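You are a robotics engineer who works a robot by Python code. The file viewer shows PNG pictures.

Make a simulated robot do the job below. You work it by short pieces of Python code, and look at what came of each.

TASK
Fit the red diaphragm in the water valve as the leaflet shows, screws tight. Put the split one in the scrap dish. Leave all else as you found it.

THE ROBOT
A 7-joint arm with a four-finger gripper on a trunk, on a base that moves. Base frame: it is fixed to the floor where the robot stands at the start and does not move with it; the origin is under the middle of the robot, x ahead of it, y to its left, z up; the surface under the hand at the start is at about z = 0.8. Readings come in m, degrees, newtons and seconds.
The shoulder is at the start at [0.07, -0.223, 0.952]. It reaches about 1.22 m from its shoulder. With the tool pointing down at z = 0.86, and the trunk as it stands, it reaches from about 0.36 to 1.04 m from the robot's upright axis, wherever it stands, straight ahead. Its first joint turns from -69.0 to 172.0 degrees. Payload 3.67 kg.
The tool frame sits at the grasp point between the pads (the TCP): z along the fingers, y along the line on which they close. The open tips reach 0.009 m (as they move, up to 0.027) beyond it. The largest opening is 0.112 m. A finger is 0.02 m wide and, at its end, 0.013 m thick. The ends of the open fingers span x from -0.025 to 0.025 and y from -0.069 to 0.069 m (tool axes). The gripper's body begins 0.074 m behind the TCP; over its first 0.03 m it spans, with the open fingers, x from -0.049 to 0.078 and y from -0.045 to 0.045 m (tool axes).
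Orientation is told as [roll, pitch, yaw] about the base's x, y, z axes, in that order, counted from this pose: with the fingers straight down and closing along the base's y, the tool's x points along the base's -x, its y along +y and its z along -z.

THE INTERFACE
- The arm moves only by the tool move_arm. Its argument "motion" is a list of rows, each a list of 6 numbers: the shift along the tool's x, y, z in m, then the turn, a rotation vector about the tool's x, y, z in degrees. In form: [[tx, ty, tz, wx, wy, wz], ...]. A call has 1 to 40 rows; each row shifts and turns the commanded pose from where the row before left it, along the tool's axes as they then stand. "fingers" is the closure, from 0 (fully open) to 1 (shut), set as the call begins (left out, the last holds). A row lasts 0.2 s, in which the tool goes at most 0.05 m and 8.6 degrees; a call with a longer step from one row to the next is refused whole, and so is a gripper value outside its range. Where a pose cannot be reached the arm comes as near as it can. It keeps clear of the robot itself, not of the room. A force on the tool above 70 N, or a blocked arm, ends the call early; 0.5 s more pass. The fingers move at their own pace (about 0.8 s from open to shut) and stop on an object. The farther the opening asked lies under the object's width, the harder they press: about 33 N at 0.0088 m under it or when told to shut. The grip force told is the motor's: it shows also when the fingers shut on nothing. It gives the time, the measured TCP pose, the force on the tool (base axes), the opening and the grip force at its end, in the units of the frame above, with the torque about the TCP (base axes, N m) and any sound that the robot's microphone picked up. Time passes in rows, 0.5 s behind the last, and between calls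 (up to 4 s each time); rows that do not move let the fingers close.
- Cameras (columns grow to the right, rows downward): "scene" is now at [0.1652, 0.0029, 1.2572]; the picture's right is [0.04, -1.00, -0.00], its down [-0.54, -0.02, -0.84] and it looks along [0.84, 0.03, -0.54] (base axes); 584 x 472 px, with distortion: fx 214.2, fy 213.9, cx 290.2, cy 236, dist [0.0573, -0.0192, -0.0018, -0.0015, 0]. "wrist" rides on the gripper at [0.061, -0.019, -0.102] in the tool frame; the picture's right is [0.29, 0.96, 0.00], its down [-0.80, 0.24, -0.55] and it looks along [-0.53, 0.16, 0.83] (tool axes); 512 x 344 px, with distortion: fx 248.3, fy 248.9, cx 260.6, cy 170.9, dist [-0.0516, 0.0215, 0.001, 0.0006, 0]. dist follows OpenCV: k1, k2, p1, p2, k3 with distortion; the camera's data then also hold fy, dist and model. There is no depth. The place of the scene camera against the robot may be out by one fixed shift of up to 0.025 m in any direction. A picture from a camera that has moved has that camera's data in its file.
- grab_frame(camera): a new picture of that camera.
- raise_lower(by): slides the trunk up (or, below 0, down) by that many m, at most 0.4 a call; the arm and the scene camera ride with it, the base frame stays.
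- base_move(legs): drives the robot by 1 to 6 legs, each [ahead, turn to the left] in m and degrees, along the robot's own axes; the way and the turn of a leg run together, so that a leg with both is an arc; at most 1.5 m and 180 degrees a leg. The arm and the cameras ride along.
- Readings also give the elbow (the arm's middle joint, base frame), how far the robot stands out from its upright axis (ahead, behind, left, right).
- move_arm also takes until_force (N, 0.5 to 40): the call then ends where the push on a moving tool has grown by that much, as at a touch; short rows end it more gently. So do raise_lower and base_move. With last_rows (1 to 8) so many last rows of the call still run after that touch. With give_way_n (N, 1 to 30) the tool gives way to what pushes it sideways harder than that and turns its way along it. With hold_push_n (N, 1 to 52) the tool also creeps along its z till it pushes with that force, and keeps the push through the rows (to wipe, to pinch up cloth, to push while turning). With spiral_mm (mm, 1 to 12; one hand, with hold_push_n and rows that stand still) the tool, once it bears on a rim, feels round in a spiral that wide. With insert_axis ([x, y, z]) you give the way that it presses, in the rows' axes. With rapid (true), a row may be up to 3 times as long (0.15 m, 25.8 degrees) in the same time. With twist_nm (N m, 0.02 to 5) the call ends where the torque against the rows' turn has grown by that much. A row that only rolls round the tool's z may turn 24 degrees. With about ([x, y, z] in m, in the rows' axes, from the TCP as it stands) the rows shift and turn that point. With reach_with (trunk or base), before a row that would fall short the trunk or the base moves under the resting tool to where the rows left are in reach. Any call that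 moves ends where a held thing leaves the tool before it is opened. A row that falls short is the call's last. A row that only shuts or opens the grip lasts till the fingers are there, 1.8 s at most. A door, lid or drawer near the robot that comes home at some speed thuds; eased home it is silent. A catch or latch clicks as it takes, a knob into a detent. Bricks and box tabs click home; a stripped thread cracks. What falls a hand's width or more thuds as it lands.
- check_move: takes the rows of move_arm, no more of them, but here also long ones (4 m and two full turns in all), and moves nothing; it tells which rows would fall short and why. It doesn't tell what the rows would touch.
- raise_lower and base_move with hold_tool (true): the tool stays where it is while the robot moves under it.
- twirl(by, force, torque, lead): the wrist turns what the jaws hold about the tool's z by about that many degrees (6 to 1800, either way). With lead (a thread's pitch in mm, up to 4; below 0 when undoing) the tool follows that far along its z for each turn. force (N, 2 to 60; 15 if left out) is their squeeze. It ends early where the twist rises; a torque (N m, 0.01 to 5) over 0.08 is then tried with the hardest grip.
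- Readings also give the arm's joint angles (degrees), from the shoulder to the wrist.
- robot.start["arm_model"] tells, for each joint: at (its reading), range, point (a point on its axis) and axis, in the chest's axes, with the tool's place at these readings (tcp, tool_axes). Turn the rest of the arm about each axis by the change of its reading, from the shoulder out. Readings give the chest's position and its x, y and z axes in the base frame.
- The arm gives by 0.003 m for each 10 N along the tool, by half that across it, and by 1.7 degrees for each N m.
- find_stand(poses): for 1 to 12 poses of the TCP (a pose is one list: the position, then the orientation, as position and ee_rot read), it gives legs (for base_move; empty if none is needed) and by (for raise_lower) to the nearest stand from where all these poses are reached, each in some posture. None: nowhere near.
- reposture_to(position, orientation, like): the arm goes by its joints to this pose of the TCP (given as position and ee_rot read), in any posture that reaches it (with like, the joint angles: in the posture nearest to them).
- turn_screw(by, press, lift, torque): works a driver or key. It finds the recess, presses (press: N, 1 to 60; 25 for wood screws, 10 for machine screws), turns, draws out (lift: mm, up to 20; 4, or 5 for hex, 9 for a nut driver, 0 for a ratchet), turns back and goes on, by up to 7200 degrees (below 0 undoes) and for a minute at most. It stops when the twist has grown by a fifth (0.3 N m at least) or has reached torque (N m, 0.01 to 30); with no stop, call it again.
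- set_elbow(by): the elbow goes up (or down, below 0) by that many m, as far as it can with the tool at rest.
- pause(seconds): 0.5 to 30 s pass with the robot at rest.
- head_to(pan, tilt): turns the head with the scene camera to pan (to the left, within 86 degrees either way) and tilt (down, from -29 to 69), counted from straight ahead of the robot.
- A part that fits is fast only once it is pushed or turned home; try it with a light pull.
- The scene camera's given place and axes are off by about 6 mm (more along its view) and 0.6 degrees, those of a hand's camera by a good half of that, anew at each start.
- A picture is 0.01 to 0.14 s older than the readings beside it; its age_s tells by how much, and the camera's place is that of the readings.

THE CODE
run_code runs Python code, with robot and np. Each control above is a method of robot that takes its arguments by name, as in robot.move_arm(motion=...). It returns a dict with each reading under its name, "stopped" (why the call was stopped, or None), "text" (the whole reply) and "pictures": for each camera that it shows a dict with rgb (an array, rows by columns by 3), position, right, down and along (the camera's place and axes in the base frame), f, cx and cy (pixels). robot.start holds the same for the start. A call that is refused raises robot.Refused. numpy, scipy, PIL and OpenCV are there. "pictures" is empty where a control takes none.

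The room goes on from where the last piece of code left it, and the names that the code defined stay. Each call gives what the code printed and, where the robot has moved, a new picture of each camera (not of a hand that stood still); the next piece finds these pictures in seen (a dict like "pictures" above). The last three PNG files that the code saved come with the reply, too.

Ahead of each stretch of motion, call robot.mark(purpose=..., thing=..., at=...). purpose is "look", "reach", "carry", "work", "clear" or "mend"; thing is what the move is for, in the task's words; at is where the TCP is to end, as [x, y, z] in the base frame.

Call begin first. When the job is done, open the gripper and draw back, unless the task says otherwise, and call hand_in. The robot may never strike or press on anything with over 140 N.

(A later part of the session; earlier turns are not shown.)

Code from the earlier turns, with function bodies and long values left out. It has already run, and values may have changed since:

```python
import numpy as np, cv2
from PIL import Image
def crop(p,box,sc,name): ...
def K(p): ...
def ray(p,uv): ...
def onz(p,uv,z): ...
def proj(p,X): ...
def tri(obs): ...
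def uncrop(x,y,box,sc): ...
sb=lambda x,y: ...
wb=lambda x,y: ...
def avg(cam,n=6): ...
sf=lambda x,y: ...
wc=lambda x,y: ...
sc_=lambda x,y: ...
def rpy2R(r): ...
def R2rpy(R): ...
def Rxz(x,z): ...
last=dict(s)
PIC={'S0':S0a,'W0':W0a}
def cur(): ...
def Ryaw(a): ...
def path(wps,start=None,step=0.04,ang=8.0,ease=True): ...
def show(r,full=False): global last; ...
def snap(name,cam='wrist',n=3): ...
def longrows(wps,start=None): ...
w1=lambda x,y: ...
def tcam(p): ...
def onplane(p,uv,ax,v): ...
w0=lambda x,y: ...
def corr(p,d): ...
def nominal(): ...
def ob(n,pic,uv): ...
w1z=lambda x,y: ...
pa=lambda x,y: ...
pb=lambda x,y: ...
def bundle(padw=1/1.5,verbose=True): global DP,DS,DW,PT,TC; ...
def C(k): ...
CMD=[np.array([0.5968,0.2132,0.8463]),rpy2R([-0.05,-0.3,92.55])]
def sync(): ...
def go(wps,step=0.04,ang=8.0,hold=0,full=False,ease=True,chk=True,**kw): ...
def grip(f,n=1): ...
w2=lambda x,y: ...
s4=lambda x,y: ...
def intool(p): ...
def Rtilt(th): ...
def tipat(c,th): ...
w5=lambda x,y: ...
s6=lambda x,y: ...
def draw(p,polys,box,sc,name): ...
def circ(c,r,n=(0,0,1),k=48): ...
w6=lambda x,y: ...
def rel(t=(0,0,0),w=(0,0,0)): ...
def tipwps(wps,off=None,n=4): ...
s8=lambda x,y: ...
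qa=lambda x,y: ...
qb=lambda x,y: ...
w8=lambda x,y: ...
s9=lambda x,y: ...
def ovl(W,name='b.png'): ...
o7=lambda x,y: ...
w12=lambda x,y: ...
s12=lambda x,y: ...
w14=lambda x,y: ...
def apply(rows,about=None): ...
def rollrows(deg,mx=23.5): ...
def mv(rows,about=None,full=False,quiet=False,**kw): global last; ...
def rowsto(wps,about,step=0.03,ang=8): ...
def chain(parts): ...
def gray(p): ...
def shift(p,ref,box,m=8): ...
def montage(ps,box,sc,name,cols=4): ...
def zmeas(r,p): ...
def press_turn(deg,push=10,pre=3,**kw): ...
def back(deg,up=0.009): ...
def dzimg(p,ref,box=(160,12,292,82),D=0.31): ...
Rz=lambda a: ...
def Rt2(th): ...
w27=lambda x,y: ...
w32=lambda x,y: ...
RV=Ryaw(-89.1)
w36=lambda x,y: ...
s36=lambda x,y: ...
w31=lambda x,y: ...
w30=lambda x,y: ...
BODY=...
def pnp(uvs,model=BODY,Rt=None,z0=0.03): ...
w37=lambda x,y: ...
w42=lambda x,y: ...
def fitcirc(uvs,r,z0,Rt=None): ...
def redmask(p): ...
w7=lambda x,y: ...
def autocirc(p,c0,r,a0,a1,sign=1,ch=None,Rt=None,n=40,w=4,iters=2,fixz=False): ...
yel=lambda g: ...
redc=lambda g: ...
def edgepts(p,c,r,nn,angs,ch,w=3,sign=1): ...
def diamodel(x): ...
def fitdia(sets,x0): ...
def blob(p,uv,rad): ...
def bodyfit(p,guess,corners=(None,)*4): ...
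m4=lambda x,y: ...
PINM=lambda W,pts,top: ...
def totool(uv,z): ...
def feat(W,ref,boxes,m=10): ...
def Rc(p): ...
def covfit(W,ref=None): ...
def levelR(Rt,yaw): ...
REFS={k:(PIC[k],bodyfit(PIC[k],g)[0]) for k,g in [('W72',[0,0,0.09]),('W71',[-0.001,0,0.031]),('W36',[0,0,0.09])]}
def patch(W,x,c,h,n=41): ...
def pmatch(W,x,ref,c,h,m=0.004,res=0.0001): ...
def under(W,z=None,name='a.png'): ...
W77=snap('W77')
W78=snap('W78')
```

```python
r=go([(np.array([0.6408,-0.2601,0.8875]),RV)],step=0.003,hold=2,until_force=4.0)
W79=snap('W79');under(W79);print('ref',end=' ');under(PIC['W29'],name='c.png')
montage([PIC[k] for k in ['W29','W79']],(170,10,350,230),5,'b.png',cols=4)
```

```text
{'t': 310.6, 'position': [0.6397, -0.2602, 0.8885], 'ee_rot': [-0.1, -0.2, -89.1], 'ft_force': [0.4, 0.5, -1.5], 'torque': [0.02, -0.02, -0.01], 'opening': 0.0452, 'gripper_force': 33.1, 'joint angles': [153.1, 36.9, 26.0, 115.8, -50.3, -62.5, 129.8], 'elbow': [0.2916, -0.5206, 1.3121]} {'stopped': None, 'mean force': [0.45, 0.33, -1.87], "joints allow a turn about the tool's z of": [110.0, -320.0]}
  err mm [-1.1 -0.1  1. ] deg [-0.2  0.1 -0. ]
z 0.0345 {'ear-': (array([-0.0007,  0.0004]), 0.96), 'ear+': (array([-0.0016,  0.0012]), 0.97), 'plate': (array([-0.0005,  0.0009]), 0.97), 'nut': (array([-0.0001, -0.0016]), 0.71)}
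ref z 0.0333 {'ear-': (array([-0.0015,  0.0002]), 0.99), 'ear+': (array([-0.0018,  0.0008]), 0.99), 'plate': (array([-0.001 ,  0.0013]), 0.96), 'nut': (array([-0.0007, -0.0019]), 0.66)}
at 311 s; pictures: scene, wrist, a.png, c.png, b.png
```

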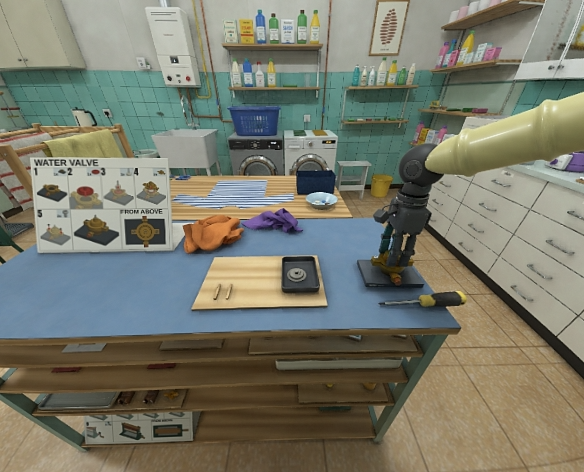

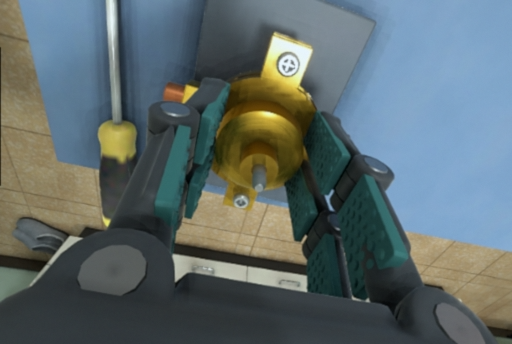

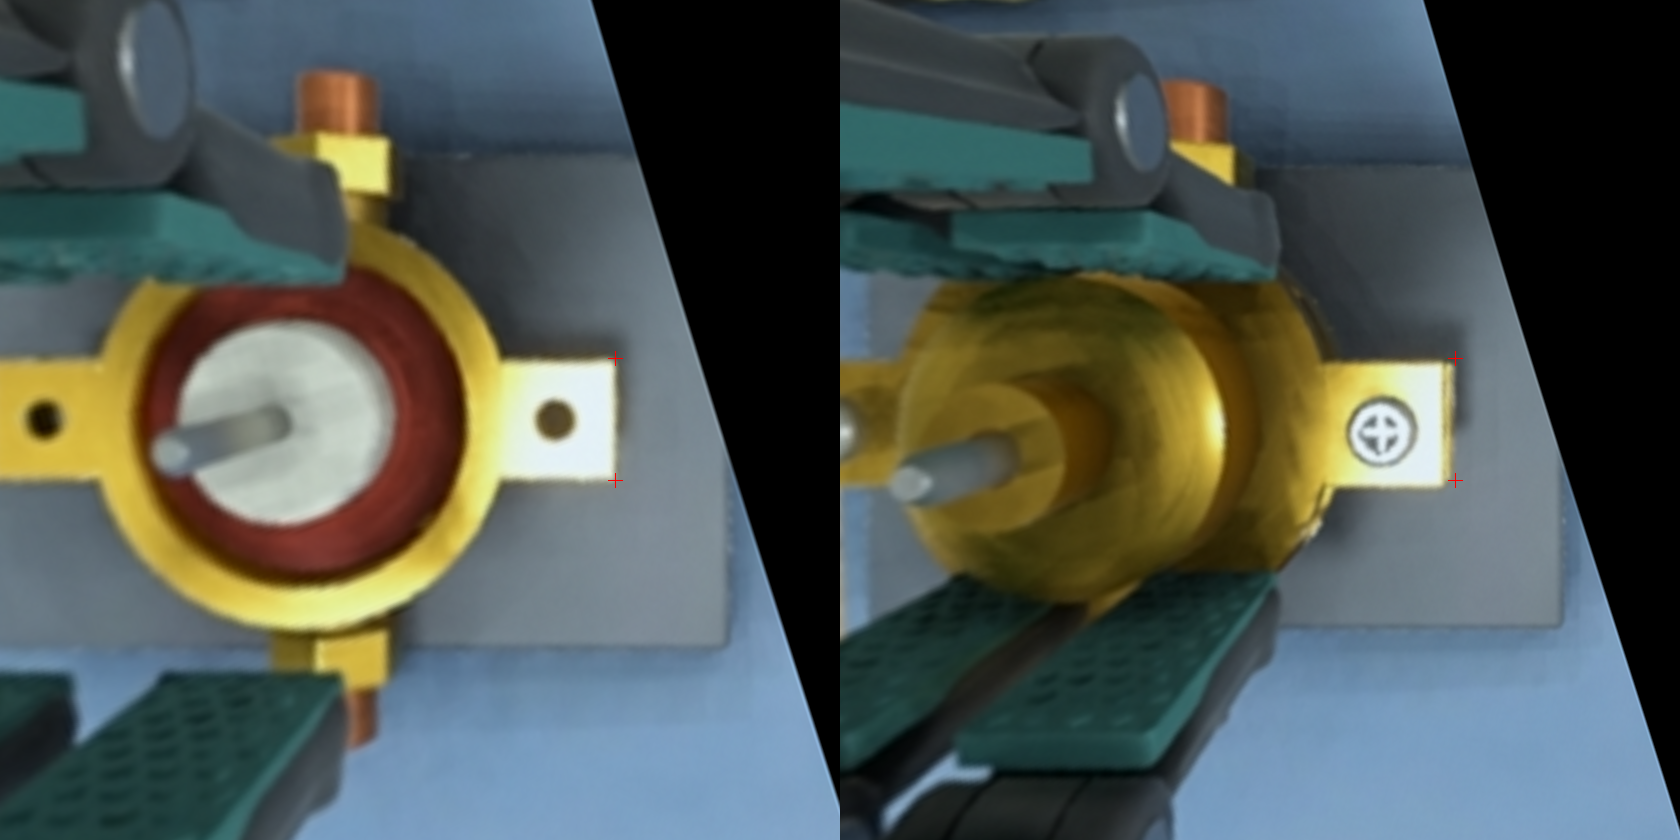

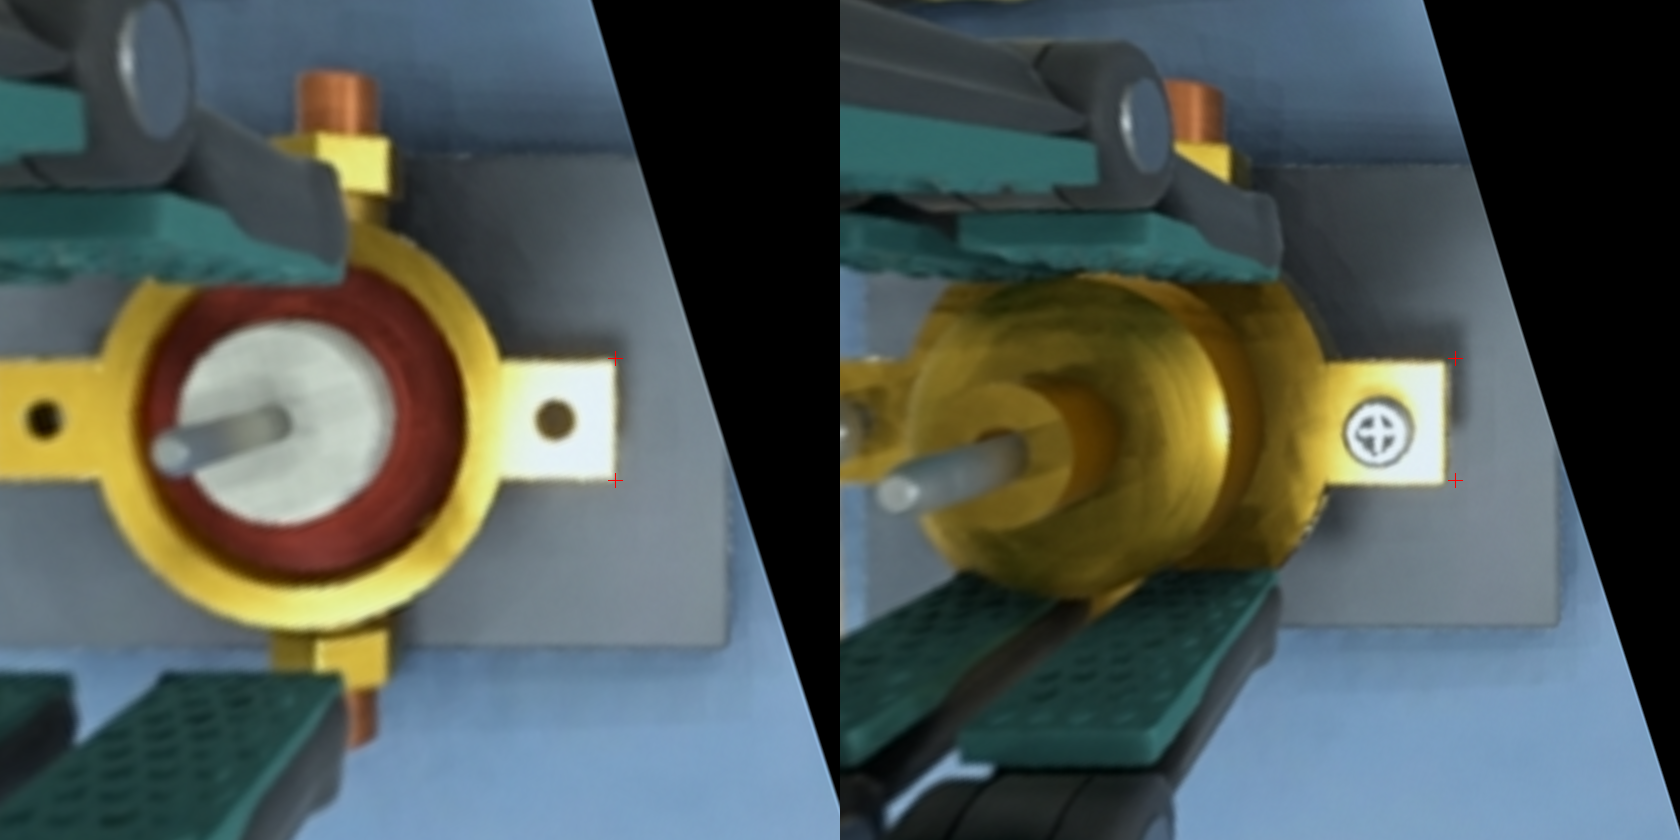

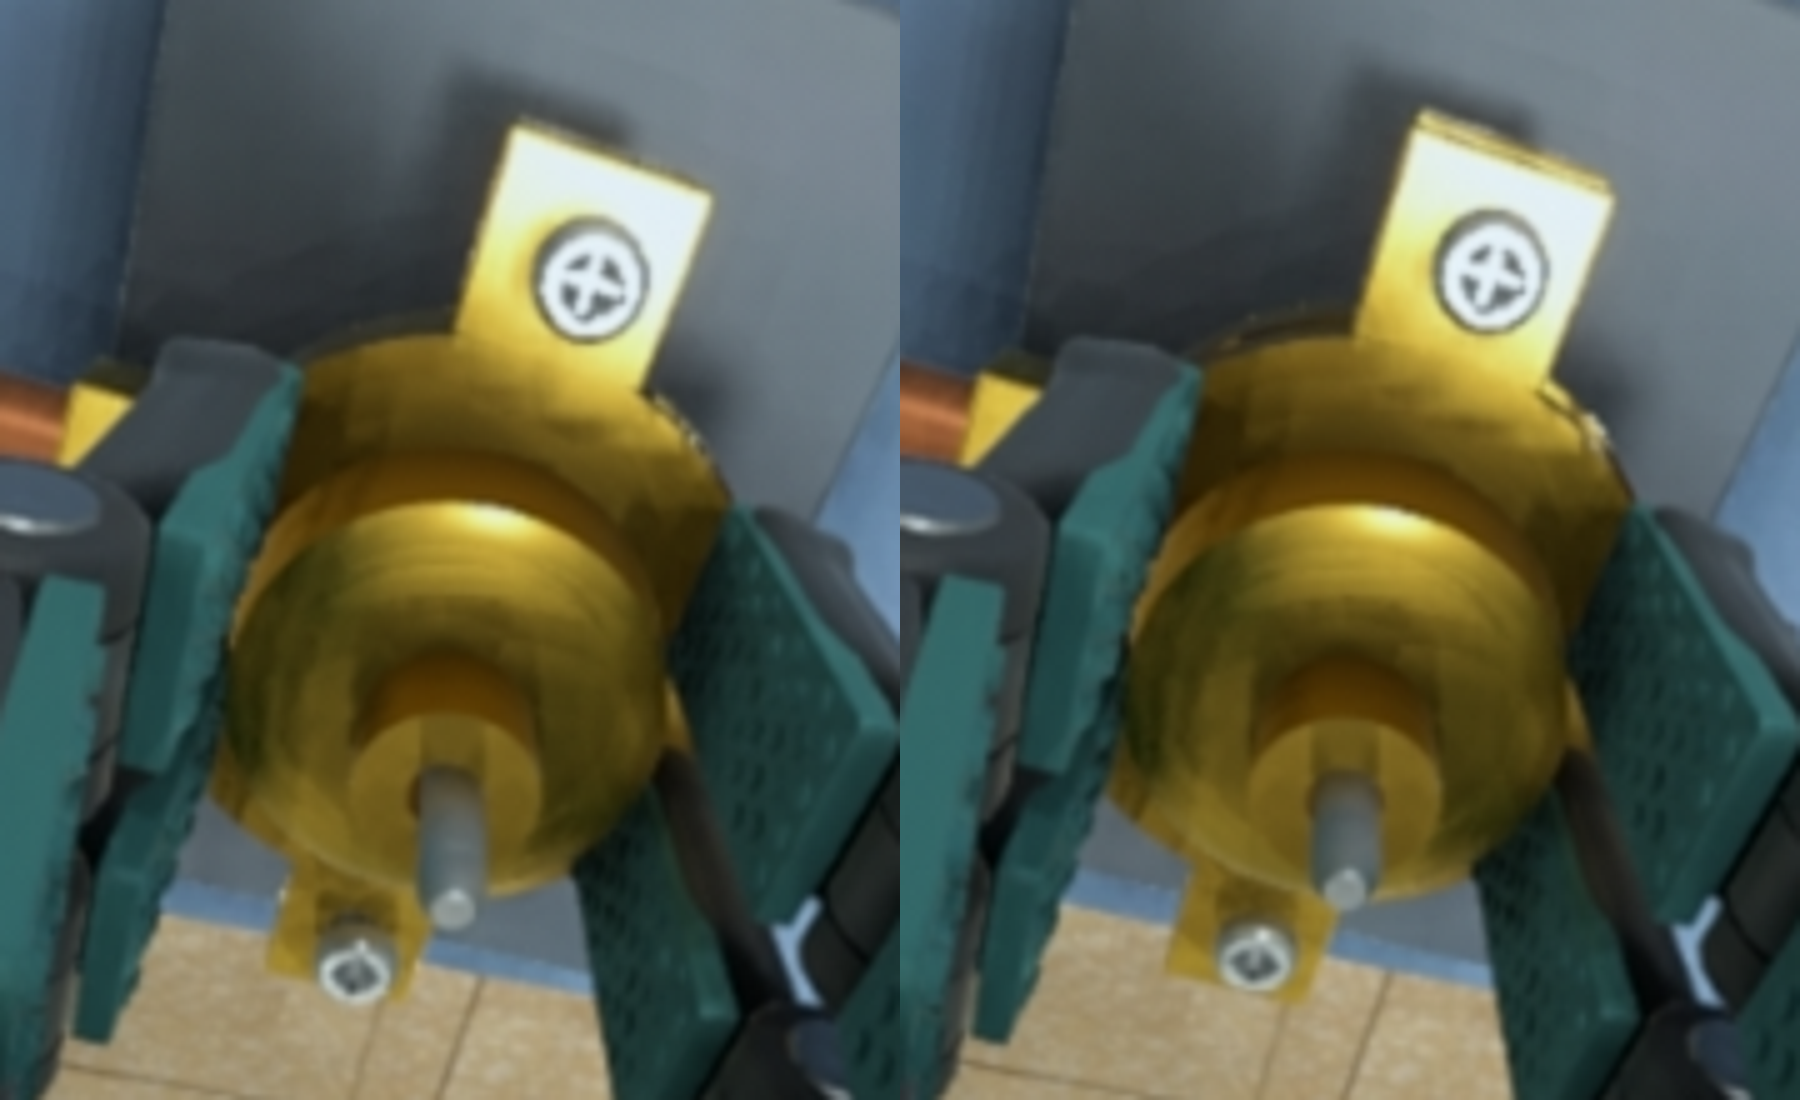

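```python
r=mv([[0.0006,0.0001,0.001,0,0,0],[0,0,0.001,0,0,0]]+[[0]*6]*5,hold_push_n=5)
CMD[0][2]=last['position'][2]-0.001
W80=snap('W80');under(W80,z=0.0322)
montage([PIC[k] for k in ['W29','W80']],(170,10,350,230),5,'b.png',cols=4)
```

```text
{'t': 312.2, 'position': [0.6389, -0.2606, 0.8859], 'ee_rot': [-0.1, -0.2, -89.1], 'ft_force': [-0.3, 0.5, 4.9], 'torque': [0.03, 0.17, 0.02], 'opening': 0.0452, 'gripper_force': 32.4, 'joint angles': [152.9, 36.7, 25.9, 115.8, -50.3, -62.2, 129.9], 'elbow': [0.2919, -0.5214, 1.3112]} {'stopped': None, 'mean force': [0.6, -0.29, 3.95], "joints allow a turn about the tool's z of": [110.0, -320.0]}
  err mm [-2.  -1.1  0.4] deg [-0.2  0.1 -0. ]
z 0.0322 {'ear-': (array([-0.0014,  0.0001]), 0.99), 'ear+': (array([-0.0017,  0.0007]), 0.99), 'plate': (array([-0.0012,  0.0009]), 0.96), 'nut': (array([-0.0007, -0.0021]), 0.64)}
at 312 s; pictures: scene, wrist, a.png, b.png
```

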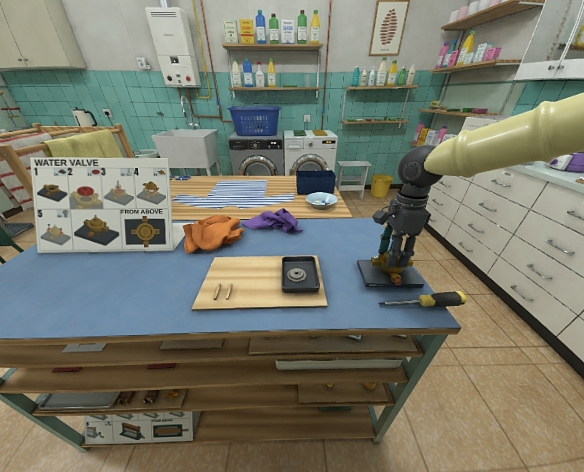

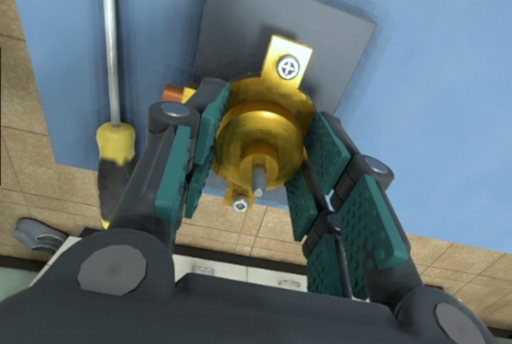

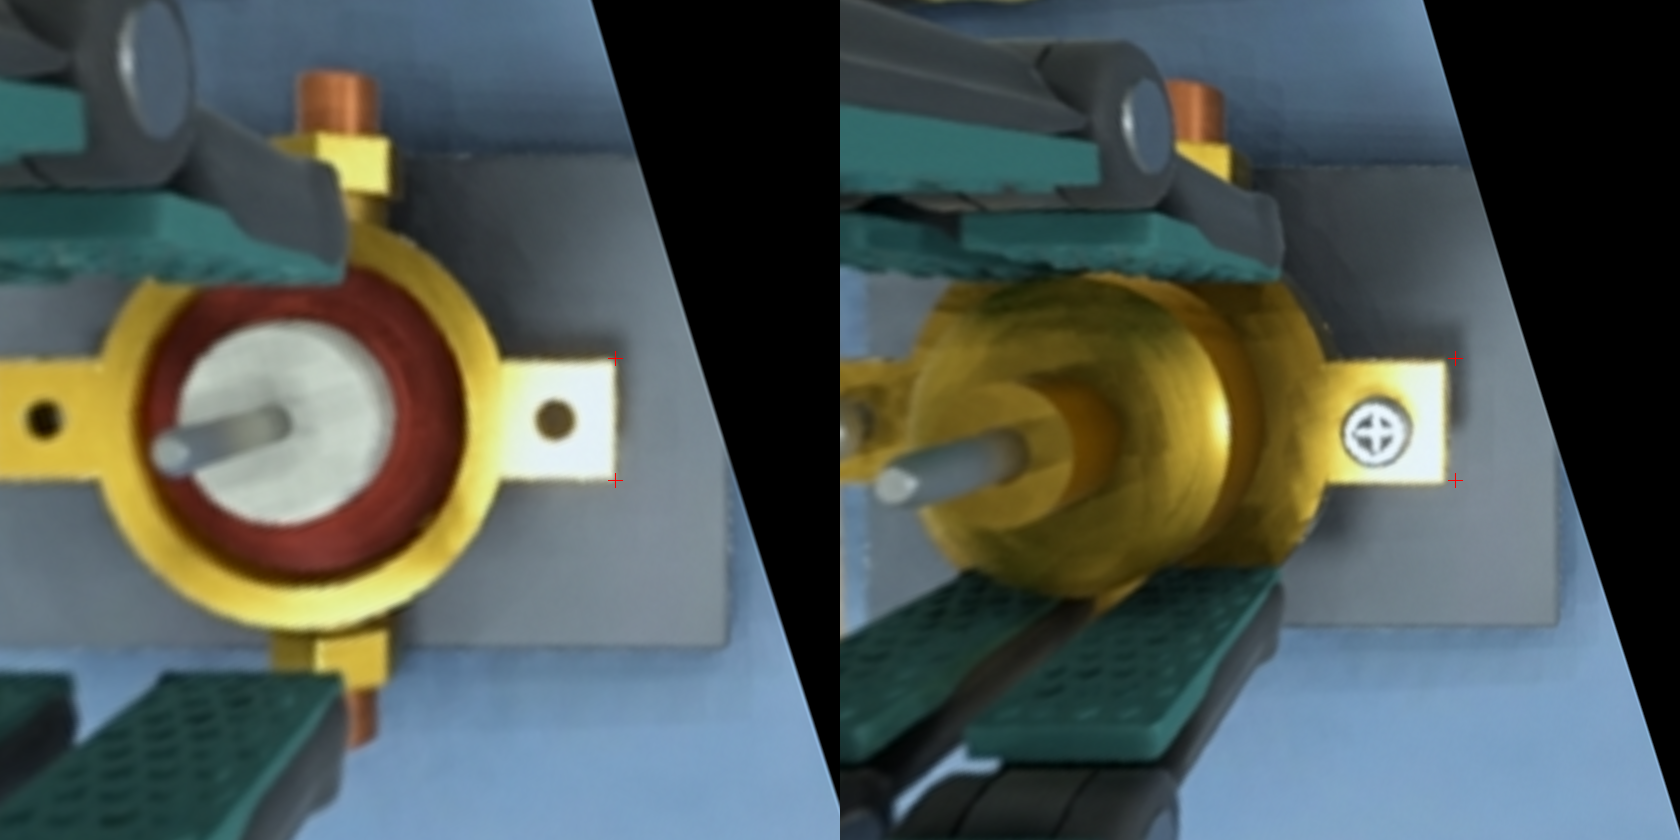

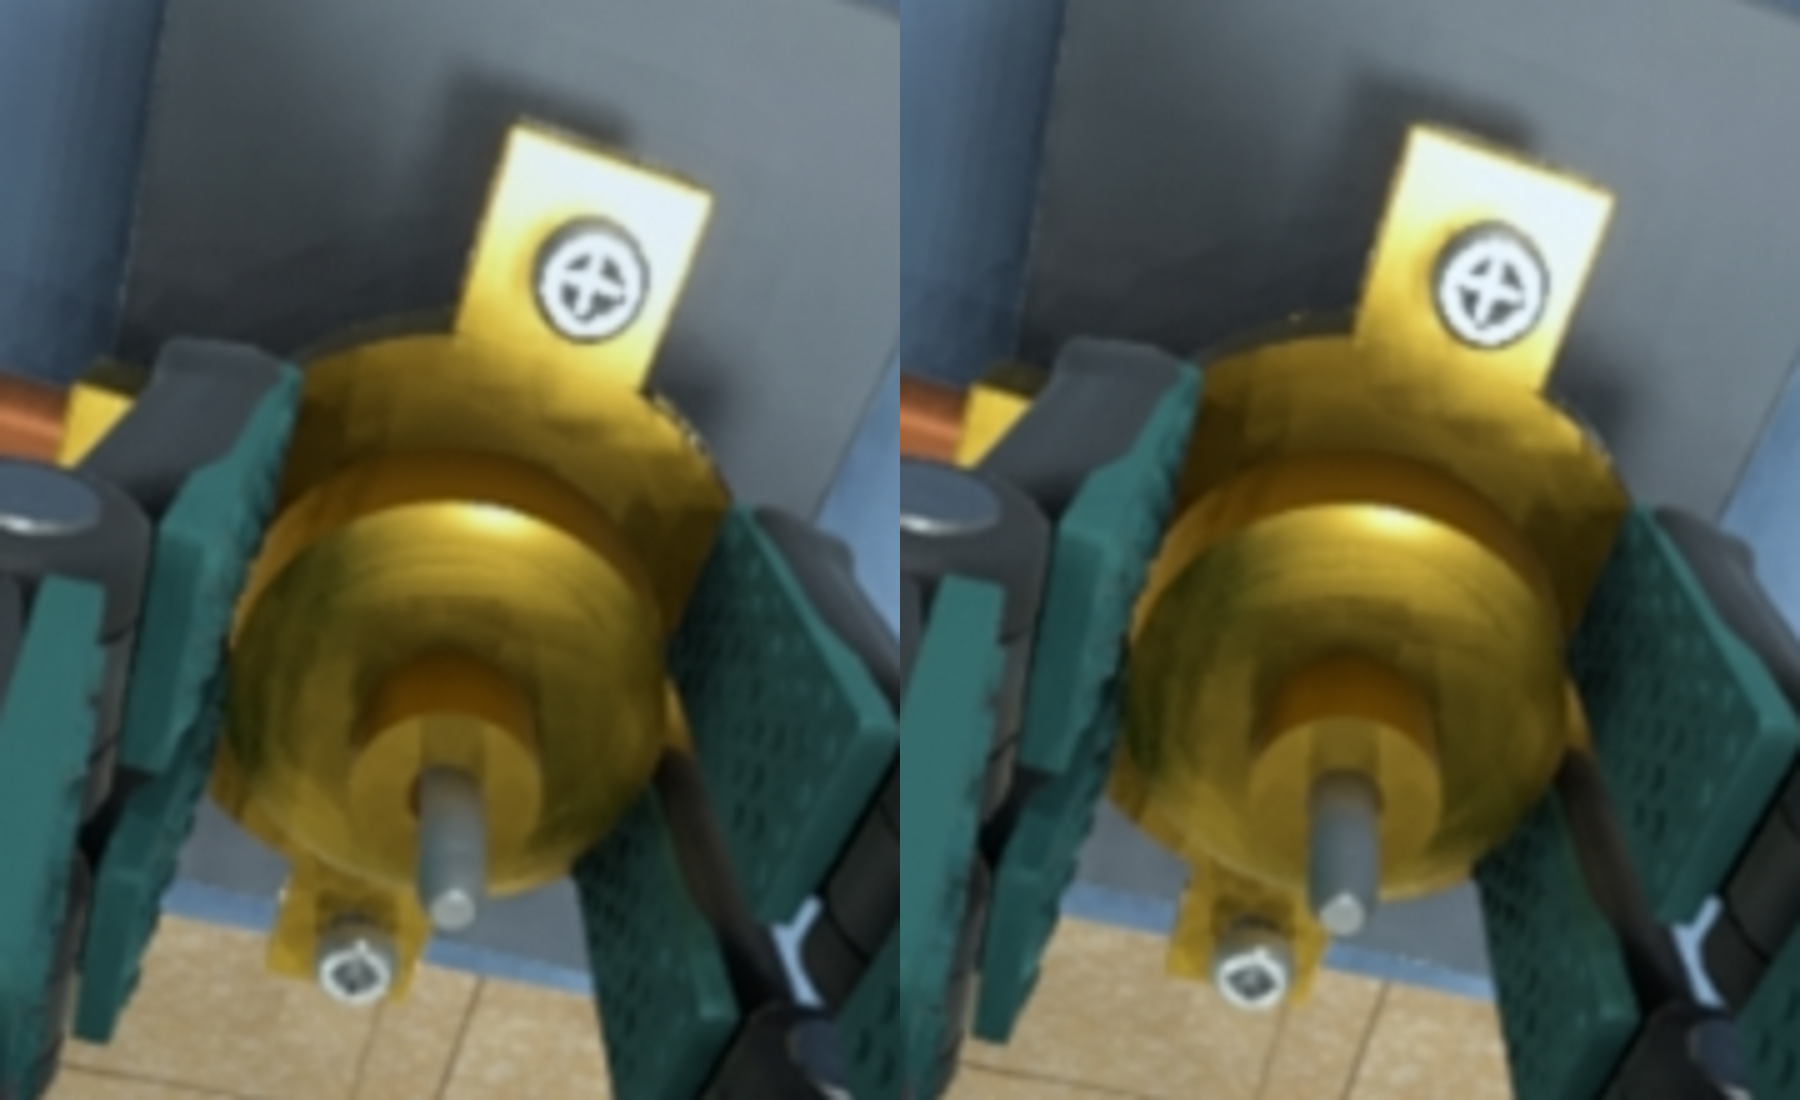

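```python
robot.mark(purpose="clear",thing="cover",at=[0.641,-0.260,0.95])
grip(0.5)
W81=snap('W81')
CMD[0][:]=[0.6408,-0.2598,0.886]
r=go([(np.array([0.6408,-0.2598,0.95]),RV)],step=0.03,hold=1)
W82=snap('W82');S82=snap('S82','scene')
montage([PIC[k] for k in ['W27','W82']],(190,10,340,190),6,'a.png',cols=4)
print(PIC['W27']['tcp'])
crop(S82,(350,225,480,320),10,'b.png')
import linecache
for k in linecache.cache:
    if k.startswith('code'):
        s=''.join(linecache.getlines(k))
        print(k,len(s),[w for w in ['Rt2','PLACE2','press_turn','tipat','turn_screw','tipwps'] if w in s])
```

```text
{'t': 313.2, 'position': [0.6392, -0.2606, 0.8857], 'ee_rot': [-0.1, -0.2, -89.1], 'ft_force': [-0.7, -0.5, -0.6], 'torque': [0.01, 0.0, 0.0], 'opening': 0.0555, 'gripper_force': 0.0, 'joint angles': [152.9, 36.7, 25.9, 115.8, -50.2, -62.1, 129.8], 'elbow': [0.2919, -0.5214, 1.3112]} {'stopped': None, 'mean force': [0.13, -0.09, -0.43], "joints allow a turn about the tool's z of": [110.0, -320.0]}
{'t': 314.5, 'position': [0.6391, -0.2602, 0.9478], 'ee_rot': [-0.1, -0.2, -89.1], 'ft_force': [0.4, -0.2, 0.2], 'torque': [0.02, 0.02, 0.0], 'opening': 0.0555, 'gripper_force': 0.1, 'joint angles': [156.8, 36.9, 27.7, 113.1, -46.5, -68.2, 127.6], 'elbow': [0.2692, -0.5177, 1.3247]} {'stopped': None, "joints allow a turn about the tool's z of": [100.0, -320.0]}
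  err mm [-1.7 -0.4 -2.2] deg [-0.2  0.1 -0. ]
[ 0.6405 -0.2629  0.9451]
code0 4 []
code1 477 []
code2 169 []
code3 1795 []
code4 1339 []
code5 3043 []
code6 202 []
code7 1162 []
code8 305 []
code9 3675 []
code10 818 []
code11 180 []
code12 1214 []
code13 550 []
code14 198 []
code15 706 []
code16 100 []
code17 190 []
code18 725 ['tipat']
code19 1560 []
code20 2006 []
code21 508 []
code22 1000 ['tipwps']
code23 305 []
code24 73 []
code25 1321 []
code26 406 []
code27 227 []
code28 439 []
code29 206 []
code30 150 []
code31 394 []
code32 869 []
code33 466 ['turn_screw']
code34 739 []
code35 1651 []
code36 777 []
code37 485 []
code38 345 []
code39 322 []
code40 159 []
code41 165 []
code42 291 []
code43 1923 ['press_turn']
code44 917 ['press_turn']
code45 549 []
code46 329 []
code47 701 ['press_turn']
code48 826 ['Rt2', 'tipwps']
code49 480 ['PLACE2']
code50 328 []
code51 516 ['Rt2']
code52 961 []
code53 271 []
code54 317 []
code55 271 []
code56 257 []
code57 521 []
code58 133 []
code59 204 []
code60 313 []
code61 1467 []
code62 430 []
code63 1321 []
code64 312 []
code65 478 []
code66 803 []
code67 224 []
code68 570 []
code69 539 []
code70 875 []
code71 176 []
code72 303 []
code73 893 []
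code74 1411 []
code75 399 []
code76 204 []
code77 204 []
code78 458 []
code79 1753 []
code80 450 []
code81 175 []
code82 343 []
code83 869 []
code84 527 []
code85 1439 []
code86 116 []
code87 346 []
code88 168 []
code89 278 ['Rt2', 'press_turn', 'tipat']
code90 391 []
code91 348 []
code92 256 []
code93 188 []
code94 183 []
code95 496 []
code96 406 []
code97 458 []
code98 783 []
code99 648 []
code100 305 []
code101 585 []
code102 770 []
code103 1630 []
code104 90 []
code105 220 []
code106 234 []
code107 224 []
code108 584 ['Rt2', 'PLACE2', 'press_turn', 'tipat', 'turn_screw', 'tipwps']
at 314 s; pictures: scene, wrist, a.png, b.png
```

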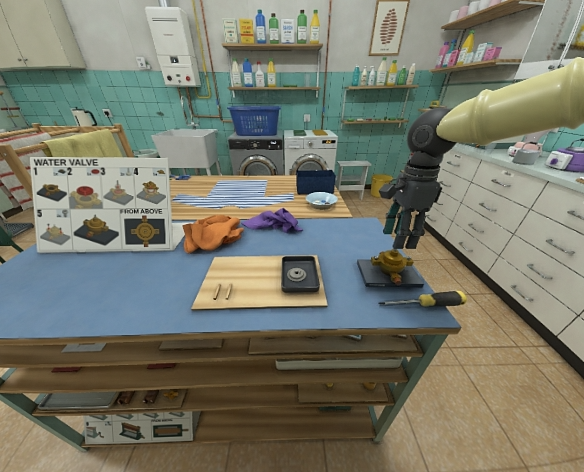

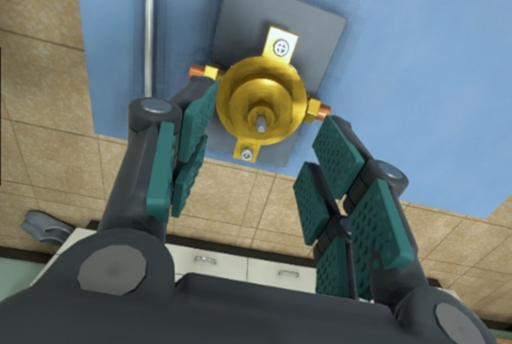

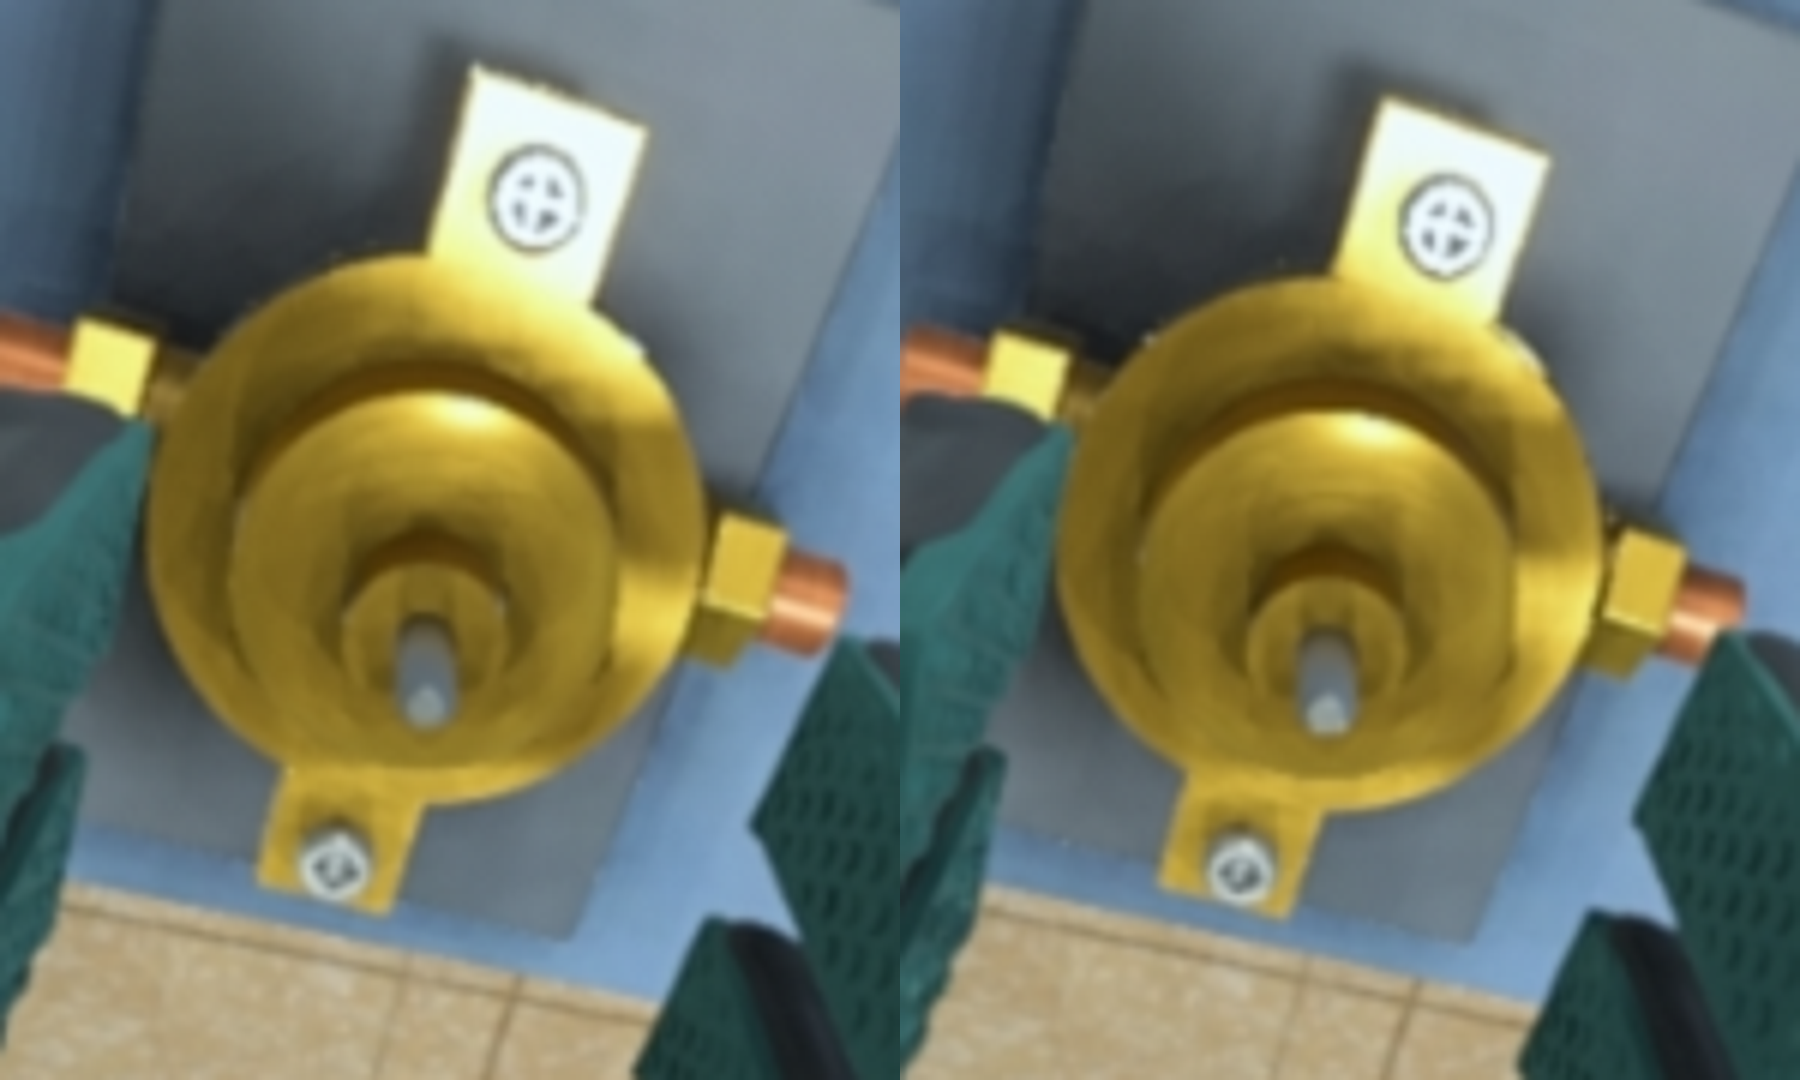

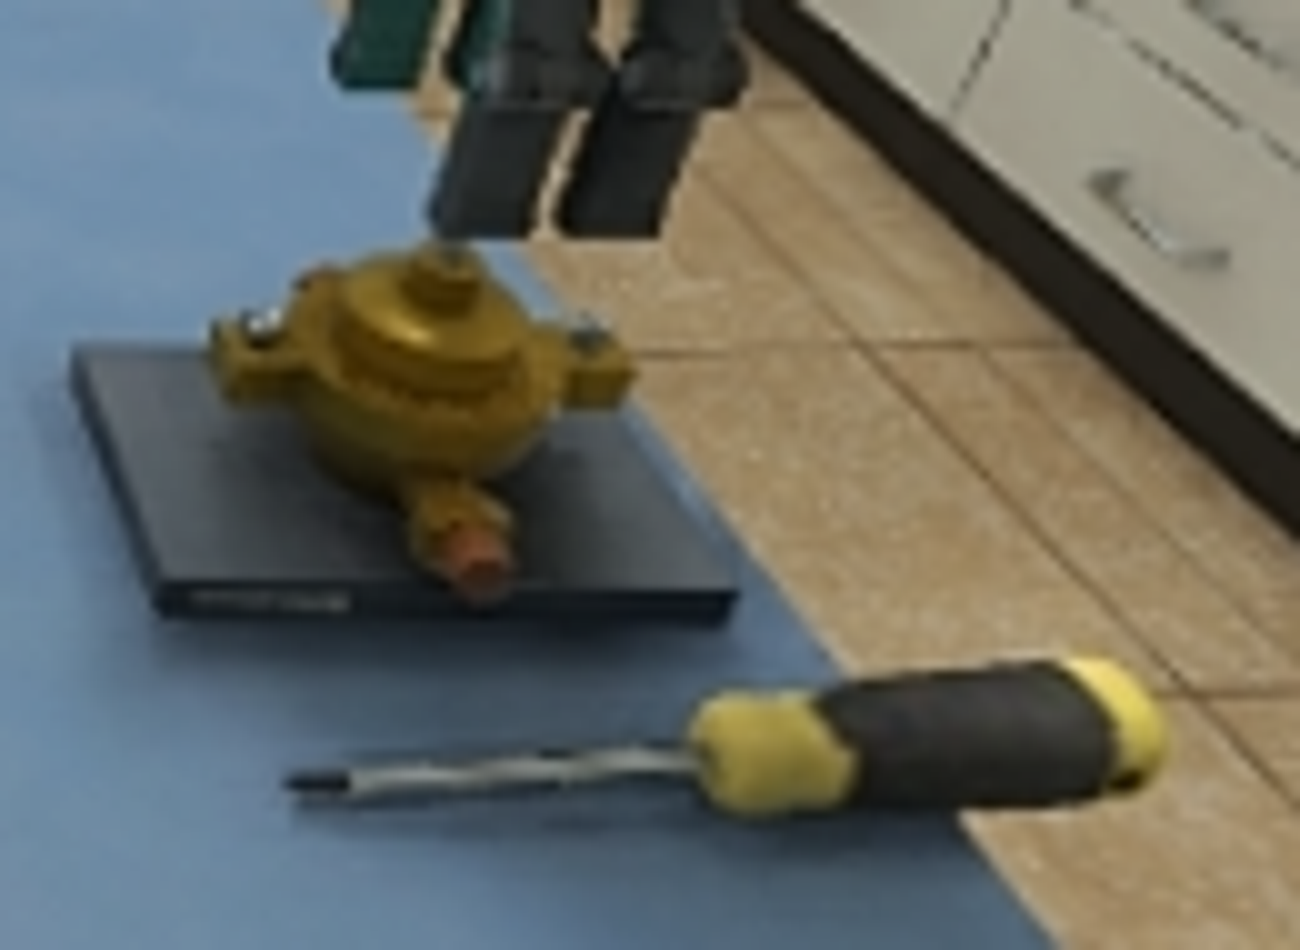

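```python
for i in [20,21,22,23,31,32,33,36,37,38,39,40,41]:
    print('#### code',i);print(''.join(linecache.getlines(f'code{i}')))
ovl(PIC['W25'],'a.png');ovl(PIC['W26'],'b.png');ovl(PIC['W19'],'c.png')
```

```text
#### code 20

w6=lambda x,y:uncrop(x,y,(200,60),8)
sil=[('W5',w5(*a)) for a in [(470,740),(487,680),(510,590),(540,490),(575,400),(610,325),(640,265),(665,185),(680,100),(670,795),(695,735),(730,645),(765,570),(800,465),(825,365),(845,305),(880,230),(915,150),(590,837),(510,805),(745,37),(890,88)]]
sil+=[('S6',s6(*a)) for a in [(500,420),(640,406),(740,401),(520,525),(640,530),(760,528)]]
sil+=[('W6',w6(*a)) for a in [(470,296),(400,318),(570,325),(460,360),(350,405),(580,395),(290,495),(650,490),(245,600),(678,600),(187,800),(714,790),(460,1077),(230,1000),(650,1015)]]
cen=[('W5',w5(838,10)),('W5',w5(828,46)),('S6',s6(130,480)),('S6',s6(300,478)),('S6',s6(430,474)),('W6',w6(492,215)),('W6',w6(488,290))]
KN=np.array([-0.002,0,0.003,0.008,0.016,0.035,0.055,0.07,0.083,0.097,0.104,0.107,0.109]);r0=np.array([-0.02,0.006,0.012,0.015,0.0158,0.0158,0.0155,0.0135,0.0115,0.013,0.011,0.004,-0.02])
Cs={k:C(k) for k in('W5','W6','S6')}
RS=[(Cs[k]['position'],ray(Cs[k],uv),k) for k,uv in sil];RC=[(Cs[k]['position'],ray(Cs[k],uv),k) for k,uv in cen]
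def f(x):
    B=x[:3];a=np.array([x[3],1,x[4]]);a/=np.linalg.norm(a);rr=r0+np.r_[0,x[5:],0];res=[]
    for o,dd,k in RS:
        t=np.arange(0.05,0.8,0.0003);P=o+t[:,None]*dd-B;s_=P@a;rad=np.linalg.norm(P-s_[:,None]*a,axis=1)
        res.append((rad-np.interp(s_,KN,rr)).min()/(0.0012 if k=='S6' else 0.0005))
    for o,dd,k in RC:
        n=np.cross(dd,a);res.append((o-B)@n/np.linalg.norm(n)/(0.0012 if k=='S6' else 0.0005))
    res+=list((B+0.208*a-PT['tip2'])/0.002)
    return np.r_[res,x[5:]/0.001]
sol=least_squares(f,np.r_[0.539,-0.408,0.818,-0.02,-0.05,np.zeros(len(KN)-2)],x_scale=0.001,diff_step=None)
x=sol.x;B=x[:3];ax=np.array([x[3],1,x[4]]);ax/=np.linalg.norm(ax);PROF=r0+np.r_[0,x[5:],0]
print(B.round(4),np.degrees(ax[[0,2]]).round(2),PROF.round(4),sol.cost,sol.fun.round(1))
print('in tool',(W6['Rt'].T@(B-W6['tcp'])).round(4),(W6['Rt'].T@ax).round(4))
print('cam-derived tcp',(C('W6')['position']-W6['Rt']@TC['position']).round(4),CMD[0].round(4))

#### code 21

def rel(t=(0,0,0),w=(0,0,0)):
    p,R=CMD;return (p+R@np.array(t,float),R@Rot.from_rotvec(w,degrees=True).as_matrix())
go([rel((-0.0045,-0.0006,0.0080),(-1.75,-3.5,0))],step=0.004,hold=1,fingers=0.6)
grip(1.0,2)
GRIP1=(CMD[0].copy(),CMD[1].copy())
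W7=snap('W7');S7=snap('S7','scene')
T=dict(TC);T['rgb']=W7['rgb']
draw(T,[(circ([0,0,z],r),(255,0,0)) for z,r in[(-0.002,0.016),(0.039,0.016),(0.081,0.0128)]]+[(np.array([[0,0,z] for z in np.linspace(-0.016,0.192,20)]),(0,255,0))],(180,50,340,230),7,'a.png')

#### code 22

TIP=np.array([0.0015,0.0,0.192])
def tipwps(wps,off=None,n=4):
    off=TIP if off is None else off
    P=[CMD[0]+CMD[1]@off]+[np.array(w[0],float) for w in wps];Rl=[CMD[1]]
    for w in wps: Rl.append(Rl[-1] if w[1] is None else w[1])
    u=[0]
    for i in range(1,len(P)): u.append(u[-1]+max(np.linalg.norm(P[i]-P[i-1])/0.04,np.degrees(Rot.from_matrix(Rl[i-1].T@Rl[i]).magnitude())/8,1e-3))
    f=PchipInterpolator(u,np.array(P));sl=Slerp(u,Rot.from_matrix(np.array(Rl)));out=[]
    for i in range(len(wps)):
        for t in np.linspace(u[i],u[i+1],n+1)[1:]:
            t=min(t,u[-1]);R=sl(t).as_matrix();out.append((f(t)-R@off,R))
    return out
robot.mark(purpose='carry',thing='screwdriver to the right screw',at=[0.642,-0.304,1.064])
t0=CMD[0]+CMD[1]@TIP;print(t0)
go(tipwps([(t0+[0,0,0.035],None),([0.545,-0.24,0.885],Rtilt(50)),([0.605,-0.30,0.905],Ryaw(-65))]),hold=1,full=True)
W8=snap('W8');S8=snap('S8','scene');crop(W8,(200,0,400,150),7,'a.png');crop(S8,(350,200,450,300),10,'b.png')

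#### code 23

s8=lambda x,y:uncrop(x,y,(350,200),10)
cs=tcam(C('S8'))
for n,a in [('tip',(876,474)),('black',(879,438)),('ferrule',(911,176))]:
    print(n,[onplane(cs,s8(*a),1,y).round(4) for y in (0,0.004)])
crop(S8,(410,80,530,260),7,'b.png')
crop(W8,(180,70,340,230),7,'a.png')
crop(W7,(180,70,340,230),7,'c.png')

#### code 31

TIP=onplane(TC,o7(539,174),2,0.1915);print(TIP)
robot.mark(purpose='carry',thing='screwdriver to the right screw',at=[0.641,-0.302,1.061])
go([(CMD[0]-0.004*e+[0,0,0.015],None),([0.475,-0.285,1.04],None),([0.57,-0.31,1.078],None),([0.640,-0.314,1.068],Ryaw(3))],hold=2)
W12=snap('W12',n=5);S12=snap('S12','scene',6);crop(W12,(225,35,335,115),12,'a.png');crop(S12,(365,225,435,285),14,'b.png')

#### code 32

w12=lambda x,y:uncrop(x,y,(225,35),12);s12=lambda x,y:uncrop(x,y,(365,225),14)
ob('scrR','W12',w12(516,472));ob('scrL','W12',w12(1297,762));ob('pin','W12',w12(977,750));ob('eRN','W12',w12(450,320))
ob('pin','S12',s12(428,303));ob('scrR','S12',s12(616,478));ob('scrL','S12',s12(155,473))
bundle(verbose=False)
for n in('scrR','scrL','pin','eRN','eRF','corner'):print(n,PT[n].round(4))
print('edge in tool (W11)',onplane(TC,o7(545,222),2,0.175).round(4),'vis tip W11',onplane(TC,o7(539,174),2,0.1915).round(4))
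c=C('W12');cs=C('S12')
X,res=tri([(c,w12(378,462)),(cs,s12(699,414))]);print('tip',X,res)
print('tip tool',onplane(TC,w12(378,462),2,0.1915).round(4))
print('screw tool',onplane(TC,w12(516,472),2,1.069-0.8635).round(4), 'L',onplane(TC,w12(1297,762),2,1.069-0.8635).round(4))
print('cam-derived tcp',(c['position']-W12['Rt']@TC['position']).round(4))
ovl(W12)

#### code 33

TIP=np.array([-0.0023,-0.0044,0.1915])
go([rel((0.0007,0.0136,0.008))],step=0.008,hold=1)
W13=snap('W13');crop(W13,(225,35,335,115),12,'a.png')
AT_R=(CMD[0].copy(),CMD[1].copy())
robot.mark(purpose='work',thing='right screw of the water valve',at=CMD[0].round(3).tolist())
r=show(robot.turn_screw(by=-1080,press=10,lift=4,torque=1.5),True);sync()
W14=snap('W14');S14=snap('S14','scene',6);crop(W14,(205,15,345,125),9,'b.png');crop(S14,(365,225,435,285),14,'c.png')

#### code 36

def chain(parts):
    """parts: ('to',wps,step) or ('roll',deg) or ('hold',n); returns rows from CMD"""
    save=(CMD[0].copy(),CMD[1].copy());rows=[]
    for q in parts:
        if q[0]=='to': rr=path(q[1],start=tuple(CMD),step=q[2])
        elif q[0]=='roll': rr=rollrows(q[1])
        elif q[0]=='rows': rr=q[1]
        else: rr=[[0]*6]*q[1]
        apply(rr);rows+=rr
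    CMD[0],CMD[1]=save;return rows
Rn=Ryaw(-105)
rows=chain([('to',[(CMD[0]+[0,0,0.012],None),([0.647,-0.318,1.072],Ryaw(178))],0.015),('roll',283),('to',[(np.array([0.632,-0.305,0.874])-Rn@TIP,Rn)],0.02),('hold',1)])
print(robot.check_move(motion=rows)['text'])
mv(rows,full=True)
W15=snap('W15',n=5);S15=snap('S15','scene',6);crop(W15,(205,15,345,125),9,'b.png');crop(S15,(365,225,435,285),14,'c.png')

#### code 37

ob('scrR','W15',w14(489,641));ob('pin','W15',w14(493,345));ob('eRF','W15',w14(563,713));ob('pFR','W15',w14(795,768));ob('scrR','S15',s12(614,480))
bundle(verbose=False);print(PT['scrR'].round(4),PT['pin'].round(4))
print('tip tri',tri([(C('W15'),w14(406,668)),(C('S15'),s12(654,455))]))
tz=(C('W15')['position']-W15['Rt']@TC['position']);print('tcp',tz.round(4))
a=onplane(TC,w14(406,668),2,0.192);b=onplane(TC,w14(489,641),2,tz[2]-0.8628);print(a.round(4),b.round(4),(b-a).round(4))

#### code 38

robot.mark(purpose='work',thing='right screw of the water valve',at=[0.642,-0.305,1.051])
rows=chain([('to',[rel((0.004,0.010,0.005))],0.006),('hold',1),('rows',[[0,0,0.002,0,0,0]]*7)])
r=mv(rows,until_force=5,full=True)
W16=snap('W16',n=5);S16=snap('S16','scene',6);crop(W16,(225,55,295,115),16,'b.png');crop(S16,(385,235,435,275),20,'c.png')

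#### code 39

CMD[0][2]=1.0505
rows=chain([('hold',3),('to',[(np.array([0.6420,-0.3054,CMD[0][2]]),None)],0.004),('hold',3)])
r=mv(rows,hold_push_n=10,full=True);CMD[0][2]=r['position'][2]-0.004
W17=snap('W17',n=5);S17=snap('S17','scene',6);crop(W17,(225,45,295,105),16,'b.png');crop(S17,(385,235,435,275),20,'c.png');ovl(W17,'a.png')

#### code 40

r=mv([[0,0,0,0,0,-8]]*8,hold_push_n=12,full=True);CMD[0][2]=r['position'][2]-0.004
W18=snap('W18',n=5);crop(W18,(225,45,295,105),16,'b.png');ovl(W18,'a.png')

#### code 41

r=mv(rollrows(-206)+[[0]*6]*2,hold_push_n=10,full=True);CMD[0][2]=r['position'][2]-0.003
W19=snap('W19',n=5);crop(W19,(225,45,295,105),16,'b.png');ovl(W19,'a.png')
at 314 s; pictures: a.png, b.png, c.png
```

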